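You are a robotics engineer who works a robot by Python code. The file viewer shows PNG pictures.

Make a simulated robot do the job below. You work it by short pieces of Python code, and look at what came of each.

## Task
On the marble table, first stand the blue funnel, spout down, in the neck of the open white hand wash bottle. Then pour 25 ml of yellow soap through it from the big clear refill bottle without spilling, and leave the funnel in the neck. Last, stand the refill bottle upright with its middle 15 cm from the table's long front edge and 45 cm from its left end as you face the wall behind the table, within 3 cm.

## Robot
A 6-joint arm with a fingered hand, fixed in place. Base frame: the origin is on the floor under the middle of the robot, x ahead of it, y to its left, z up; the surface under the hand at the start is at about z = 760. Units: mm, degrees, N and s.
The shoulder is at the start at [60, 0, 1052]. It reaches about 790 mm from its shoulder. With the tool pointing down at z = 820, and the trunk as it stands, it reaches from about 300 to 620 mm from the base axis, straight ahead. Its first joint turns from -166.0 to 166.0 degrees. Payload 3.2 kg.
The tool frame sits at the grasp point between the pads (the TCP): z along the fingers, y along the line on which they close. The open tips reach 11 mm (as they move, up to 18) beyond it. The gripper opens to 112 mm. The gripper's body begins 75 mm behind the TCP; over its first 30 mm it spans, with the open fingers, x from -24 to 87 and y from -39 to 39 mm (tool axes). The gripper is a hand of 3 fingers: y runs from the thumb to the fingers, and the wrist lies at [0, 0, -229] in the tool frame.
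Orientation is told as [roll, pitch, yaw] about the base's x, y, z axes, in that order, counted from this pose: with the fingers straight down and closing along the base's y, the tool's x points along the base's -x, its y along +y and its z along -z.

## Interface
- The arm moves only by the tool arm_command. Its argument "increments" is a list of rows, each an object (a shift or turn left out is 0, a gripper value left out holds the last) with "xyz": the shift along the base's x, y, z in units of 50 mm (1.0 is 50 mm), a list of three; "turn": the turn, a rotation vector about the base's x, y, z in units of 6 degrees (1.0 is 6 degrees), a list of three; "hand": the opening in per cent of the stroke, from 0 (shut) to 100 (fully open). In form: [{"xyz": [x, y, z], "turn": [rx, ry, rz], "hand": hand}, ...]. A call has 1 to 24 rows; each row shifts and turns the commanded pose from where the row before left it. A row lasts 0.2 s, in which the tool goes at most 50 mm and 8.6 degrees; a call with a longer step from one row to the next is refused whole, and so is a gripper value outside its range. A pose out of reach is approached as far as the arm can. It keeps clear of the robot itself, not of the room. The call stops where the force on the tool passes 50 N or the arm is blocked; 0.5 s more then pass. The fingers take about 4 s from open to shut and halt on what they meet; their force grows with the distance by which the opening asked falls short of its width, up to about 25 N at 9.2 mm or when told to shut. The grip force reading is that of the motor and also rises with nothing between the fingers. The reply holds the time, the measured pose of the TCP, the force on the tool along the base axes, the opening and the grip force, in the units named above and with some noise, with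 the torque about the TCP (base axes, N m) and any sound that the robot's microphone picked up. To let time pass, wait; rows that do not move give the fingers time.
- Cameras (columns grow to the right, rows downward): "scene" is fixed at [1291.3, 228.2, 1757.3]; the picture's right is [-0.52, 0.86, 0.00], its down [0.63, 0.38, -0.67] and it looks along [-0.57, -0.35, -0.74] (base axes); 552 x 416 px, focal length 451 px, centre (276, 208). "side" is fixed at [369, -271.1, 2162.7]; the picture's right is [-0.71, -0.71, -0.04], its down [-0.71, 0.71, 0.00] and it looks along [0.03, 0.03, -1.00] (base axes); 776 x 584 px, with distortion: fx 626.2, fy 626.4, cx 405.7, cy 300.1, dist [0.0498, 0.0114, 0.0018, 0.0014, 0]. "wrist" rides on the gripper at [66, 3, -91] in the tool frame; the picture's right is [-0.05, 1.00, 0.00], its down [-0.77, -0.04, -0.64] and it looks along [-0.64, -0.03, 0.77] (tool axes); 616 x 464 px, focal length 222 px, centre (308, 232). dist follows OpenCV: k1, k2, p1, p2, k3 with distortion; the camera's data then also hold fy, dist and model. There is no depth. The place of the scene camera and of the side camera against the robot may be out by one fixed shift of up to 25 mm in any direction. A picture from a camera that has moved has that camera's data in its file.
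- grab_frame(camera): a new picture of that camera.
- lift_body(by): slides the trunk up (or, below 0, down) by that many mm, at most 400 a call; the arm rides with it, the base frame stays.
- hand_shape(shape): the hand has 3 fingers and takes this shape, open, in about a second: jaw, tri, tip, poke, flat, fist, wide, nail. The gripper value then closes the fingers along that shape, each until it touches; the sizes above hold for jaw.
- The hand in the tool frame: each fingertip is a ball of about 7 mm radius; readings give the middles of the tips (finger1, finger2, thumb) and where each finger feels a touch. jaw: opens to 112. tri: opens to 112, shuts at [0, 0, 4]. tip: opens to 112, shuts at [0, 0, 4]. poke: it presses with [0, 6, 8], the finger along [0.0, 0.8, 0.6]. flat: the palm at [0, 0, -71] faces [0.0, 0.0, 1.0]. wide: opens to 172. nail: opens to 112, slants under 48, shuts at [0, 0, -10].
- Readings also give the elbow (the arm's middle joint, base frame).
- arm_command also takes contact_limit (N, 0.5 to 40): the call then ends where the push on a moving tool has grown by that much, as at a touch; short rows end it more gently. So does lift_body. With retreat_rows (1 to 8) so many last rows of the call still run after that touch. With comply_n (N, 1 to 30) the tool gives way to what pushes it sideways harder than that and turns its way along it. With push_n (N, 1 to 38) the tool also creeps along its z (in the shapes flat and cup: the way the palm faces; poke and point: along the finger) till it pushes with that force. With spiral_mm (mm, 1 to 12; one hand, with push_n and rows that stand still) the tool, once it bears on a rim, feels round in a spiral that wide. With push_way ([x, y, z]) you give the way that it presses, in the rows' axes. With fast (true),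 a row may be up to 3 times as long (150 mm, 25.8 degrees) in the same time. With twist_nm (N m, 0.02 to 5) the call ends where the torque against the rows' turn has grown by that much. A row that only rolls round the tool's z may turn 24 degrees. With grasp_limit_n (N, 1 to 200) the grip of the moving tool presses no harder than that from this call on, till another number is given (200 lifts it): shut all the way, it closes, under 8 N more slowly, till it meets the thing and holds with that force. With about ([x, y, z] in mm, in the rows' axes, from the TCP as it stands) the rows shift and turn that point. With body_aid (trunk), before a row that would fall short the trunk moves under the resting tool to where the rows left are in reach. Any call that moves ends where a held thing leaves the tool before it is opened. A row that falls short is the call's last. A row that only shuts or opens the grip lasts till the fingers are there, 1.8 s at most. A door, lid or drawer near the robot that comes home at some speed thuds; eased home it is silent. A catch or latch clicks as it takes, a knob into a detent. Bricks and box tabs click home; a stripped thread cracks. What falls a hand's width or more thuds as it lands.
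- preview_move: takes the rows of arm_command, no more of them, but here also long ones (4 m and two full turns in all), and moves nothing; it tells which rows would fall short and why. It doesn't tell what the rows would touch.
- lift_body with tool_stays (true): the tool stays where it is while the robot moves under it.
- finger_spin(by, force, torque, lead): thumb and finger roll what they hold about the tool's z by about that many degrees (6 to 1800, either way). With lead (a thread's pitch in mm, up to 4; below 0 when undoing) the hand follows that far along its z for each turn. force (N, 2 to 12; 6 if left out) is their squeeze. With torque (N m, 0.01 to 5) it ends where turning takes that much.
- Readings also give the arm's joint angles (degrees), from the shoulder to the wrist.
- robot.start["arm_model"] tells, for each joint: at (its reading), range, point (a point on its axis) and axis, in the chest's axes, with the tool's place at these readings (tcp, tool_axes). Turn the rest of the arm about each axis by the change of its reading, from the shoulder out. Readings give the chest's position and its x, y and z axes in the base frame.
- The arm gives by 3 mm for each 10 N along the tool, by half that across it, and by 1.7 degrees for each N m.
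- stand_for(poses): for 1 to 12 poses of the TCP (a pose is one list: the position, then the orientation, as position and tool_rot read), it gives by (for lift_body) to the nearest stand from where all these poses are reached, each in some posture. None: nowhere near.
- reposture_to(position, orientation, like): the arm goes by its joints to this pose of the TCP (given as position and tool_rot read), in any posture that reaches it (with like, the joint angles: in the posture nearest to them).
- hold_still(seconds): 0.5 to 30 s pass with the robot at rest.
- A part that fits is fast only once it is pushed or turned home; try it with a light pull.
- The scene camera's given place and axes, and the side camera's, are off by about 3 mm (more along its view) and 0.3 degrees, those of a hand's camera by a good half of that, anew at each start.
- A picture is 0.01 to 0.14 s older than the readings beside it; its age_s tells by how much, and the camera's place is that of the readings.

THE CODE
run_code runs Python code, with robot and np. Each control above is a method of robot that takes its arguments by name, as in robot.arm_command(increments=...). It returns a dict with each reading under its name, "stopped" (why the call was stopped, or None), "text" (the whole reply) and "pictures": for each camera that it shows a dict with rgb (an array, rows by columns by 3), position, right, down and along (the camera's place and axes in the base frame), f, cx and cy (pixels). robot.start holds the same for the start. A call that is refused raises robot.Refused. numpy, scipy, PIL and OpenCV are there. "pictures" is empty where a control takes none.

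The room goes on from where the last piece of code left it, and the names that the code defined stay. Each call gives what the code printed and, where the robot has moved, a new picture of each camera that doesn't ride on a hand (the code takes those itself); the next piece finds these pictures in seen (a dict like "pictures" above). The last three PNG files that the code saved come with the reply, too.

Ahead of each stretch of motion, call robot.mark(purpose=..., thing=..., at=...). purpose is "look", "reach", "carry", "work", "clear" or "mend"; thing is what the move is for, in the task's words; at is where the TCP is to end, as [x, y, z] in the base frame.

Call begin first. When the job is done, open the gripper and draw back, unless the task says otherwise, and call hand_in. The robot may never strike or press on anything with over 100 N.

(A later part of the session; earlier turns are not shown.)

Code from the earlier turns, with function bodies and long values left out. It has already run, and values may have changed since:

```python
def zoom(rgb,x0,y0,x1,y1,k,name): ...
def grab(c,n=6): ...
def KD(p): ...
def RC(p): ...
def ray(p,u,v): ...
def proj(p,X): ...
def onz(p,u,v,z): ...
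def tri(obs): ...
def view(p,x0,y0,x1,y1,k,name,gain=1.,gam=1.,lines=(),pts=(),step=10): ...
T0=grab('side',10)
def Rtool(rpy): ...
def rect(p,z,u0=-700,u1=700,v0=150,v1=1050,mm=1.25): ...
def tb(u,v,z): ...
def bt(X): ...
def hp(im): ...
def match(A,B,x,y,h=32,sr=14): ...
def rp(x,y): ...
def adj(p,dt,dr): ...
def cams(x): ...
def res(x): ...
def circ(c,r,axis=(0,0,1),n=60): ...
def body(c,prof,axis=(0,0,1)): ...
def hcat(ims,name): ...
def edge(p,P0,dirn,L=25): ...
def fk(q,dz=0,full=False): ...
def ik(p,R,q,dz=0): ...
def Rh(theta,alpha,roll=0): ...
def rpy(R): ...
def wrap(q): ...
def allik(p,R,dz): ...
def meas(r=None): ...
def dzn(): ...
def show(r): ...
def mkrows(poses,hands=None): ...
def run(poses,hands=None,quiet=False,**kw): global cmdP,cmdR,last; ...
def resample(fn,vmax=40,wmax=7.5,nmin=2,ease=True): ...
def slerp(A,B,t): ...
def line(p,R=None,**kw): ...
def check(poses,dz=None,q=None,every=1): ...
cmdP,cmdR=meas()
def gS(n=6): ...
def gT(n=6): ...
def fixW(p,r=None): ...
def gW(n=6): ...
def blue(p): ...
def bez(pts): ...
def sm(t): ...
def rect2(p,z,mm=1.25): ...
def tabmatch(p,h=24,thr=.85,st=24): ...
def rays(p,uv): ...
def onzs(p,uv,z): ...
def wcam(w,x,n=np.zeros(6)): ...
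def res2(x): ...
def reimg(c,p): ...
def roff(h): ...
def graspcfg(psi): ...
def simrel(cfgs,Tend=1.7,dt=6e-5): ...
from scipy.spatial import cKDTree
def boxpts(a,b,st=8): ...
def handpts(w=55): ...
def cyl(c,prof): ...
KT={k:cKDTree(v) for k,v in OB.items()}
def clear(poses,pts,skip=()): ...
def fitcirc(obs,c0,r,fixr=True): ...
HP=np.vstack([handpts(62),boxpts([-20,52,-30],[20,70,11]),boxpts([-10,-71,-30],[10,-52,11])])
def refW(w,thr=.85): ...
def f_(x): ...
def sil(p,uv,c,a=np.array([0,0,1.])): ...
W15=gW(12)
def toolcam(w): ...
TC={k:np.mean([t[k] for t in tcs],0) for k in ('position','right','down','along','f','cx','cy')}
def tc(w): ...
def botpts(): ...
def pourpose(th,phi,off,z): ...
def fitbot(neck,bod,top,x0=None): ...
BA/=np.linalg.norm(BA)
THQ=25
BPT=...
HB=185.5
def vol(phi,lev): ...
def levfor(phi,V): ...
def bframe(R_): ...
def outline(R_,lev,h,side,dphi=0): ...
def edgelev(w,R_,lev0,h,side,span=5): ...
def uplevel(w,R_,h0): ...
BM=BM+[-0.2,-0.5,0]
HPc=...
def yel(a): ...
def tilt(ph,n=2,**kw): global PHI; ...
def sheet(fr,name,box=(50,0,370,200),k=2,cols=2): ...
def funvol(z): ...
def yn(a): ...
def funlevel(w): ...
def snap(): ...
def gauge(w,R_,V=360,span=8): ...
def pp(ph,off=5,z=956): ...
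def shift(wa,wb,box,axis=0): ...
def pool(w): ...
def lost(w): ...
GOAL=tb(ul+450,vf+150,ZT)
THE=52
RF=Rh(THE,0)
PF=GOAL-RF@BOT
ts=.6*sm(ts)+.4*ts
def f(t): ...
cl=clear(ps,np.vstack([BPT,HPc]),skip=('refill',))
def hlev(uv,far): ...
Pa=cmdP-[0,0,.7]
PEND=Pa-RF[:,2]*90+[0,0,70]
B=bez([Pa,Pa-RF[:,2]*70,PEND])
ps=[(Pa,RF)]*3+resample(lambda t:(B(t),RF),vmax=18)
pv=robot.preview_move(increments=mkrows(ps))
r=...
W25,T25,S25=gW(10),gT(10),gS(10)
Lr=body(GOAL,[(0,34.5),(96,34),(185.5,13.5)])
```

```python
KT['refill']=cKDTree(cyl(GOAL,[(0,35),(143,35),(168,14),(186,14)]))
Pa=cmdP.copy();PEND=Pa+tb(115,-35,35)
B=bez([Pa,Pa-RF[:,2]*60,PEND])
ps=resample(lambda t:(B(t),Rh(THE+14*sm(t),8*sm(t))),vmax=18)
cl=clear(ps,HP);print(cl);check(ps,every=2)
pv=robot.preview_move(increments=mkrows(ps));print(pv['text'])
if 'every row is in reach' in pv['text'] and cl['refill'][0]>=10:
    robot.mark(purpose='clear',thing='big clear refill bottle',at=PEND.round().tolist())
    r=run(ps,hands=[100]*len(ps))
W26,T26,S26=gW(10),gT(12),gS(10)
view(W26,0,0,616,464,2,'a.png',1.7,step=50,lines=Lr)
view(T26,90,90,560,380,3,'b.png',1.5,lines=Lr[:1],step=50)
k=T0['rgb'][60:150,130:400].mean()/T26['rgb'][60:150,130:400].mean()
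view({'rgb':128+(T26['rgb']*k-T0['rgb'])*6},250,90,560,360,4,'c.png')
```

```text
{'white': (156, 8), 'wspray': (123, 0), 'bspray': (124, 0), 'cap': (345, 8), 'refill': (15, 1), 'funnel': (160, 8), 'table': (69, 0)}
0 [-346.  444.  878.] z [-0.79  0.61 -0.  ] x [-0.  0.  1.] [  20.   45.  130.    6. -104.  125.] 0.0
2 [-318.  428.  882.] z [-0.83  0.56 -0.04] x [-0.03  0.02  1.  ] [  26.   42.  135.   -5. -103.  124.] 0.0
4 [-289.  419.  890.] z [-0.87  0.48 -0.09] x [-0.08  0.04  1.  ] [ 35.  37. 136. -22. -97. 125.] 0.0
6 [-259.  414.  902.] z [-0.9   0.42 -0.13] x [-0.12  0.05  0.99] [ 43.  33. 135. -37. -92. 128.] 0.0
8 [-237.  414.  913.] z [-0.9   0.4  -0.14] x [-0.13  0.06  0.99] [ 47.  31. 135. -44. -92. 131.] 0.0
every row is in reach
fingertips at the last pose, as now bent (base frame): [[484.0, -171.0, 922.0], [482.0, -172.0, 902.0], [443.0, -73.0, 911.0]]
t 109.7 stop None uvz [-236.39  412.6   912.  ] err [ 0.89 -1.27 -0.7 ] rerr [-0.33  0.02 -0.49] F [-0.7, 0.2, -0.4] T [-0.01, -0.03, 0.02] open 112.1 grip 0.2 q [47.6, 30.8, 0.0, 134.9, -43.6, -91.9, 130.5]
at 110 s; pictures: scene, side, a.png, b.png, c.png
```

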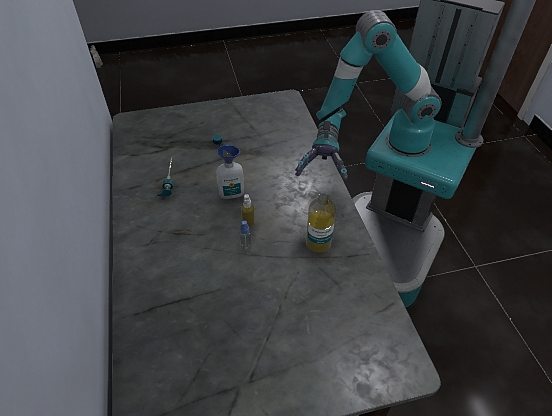

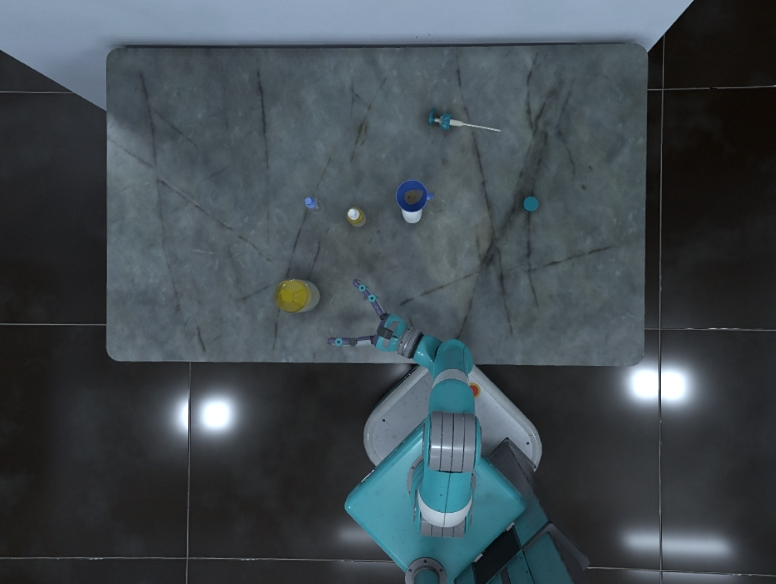

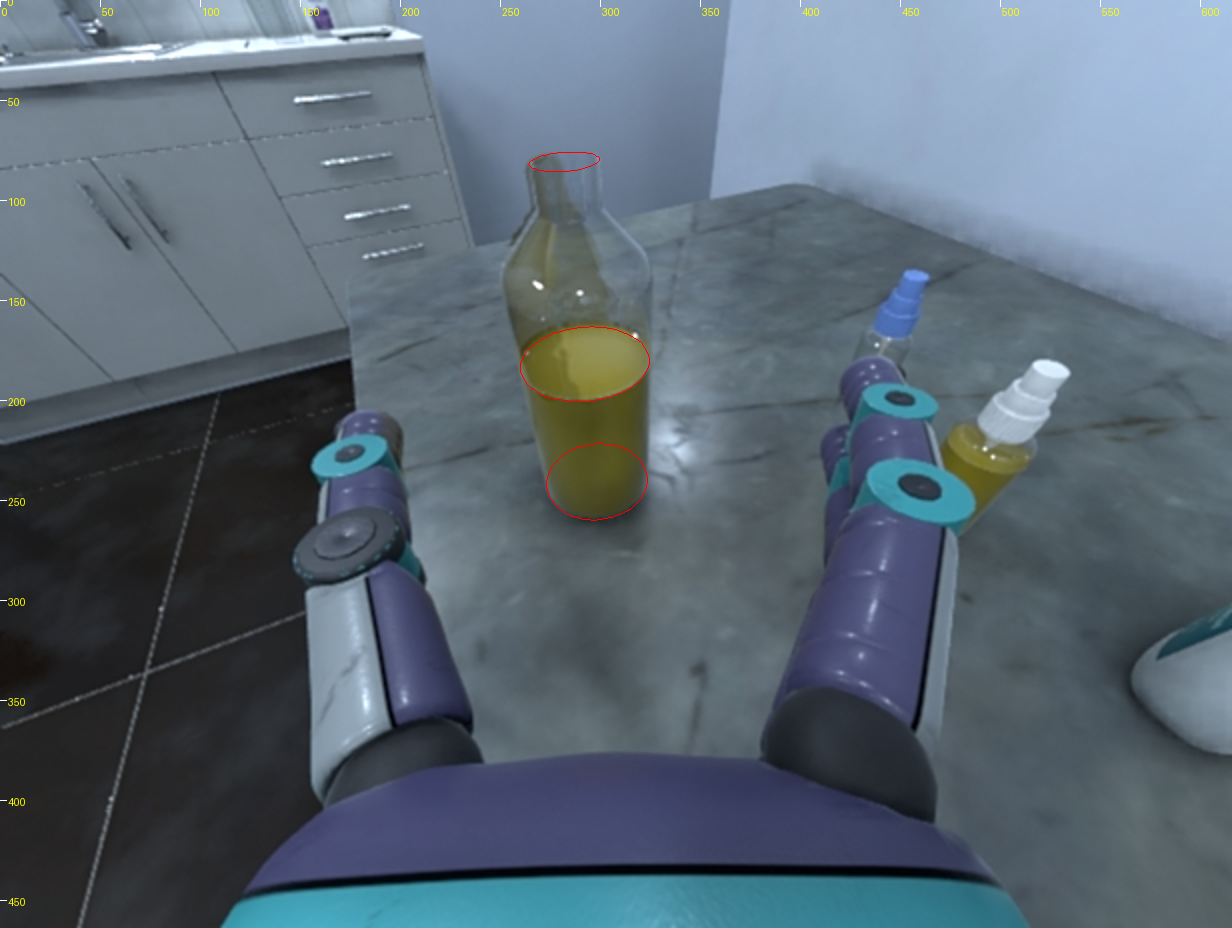

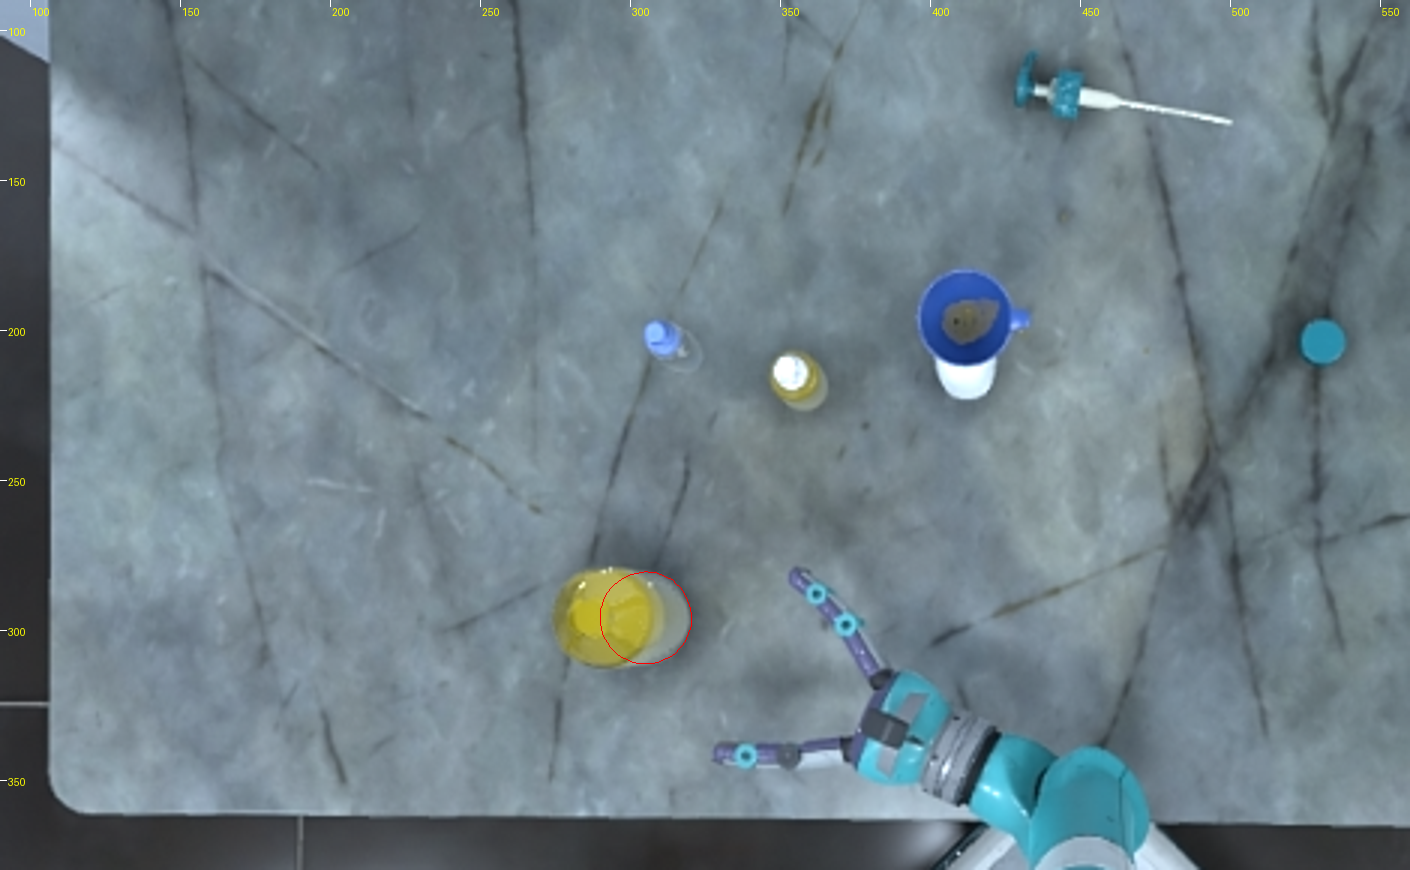

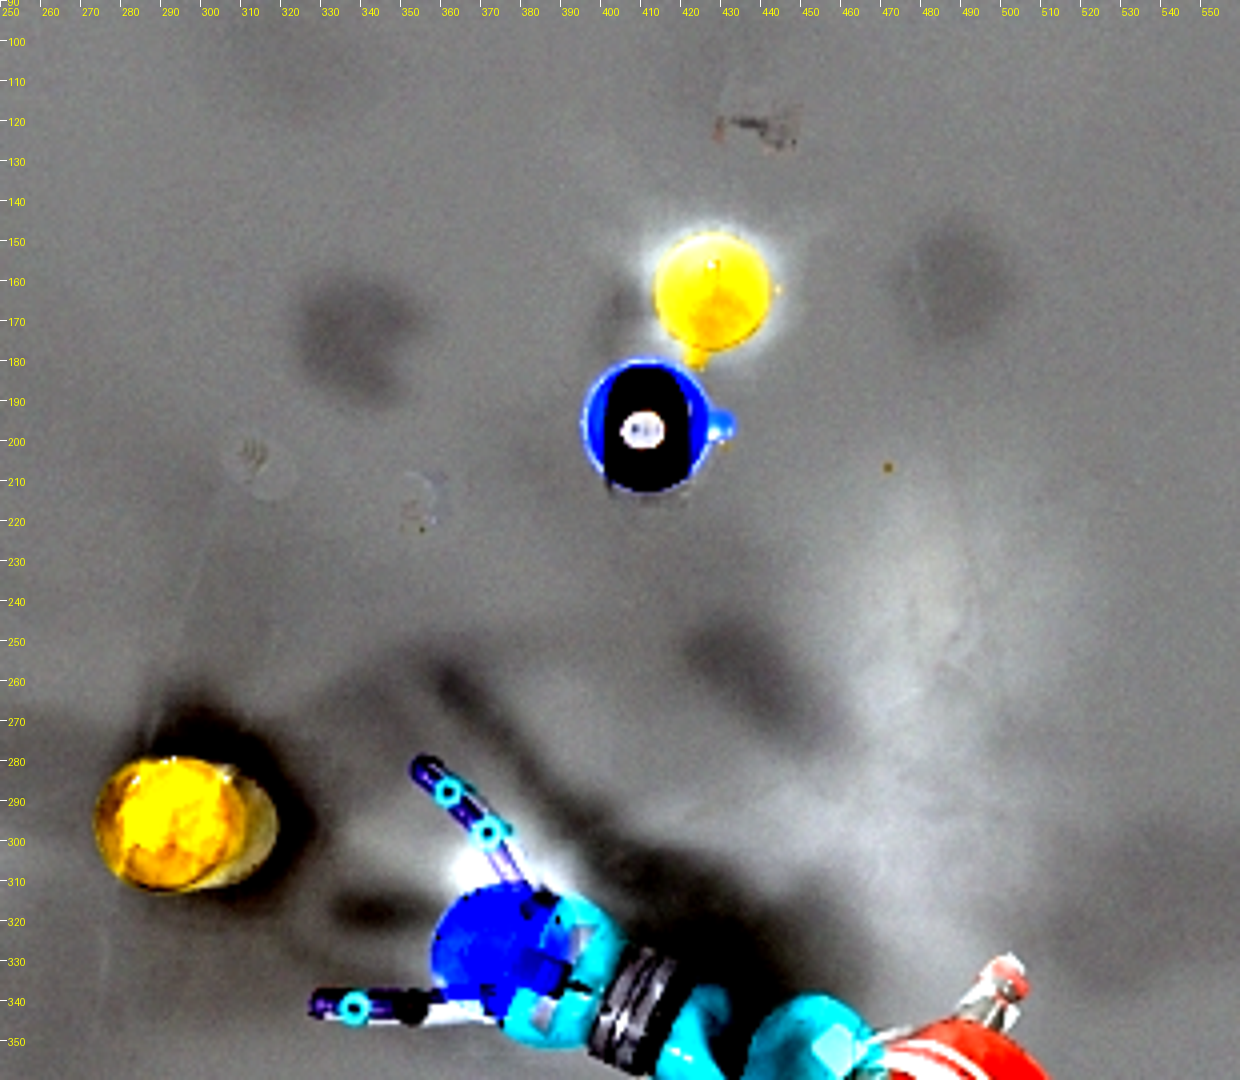

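Request:
hand_in()

```text
Handed in.
```

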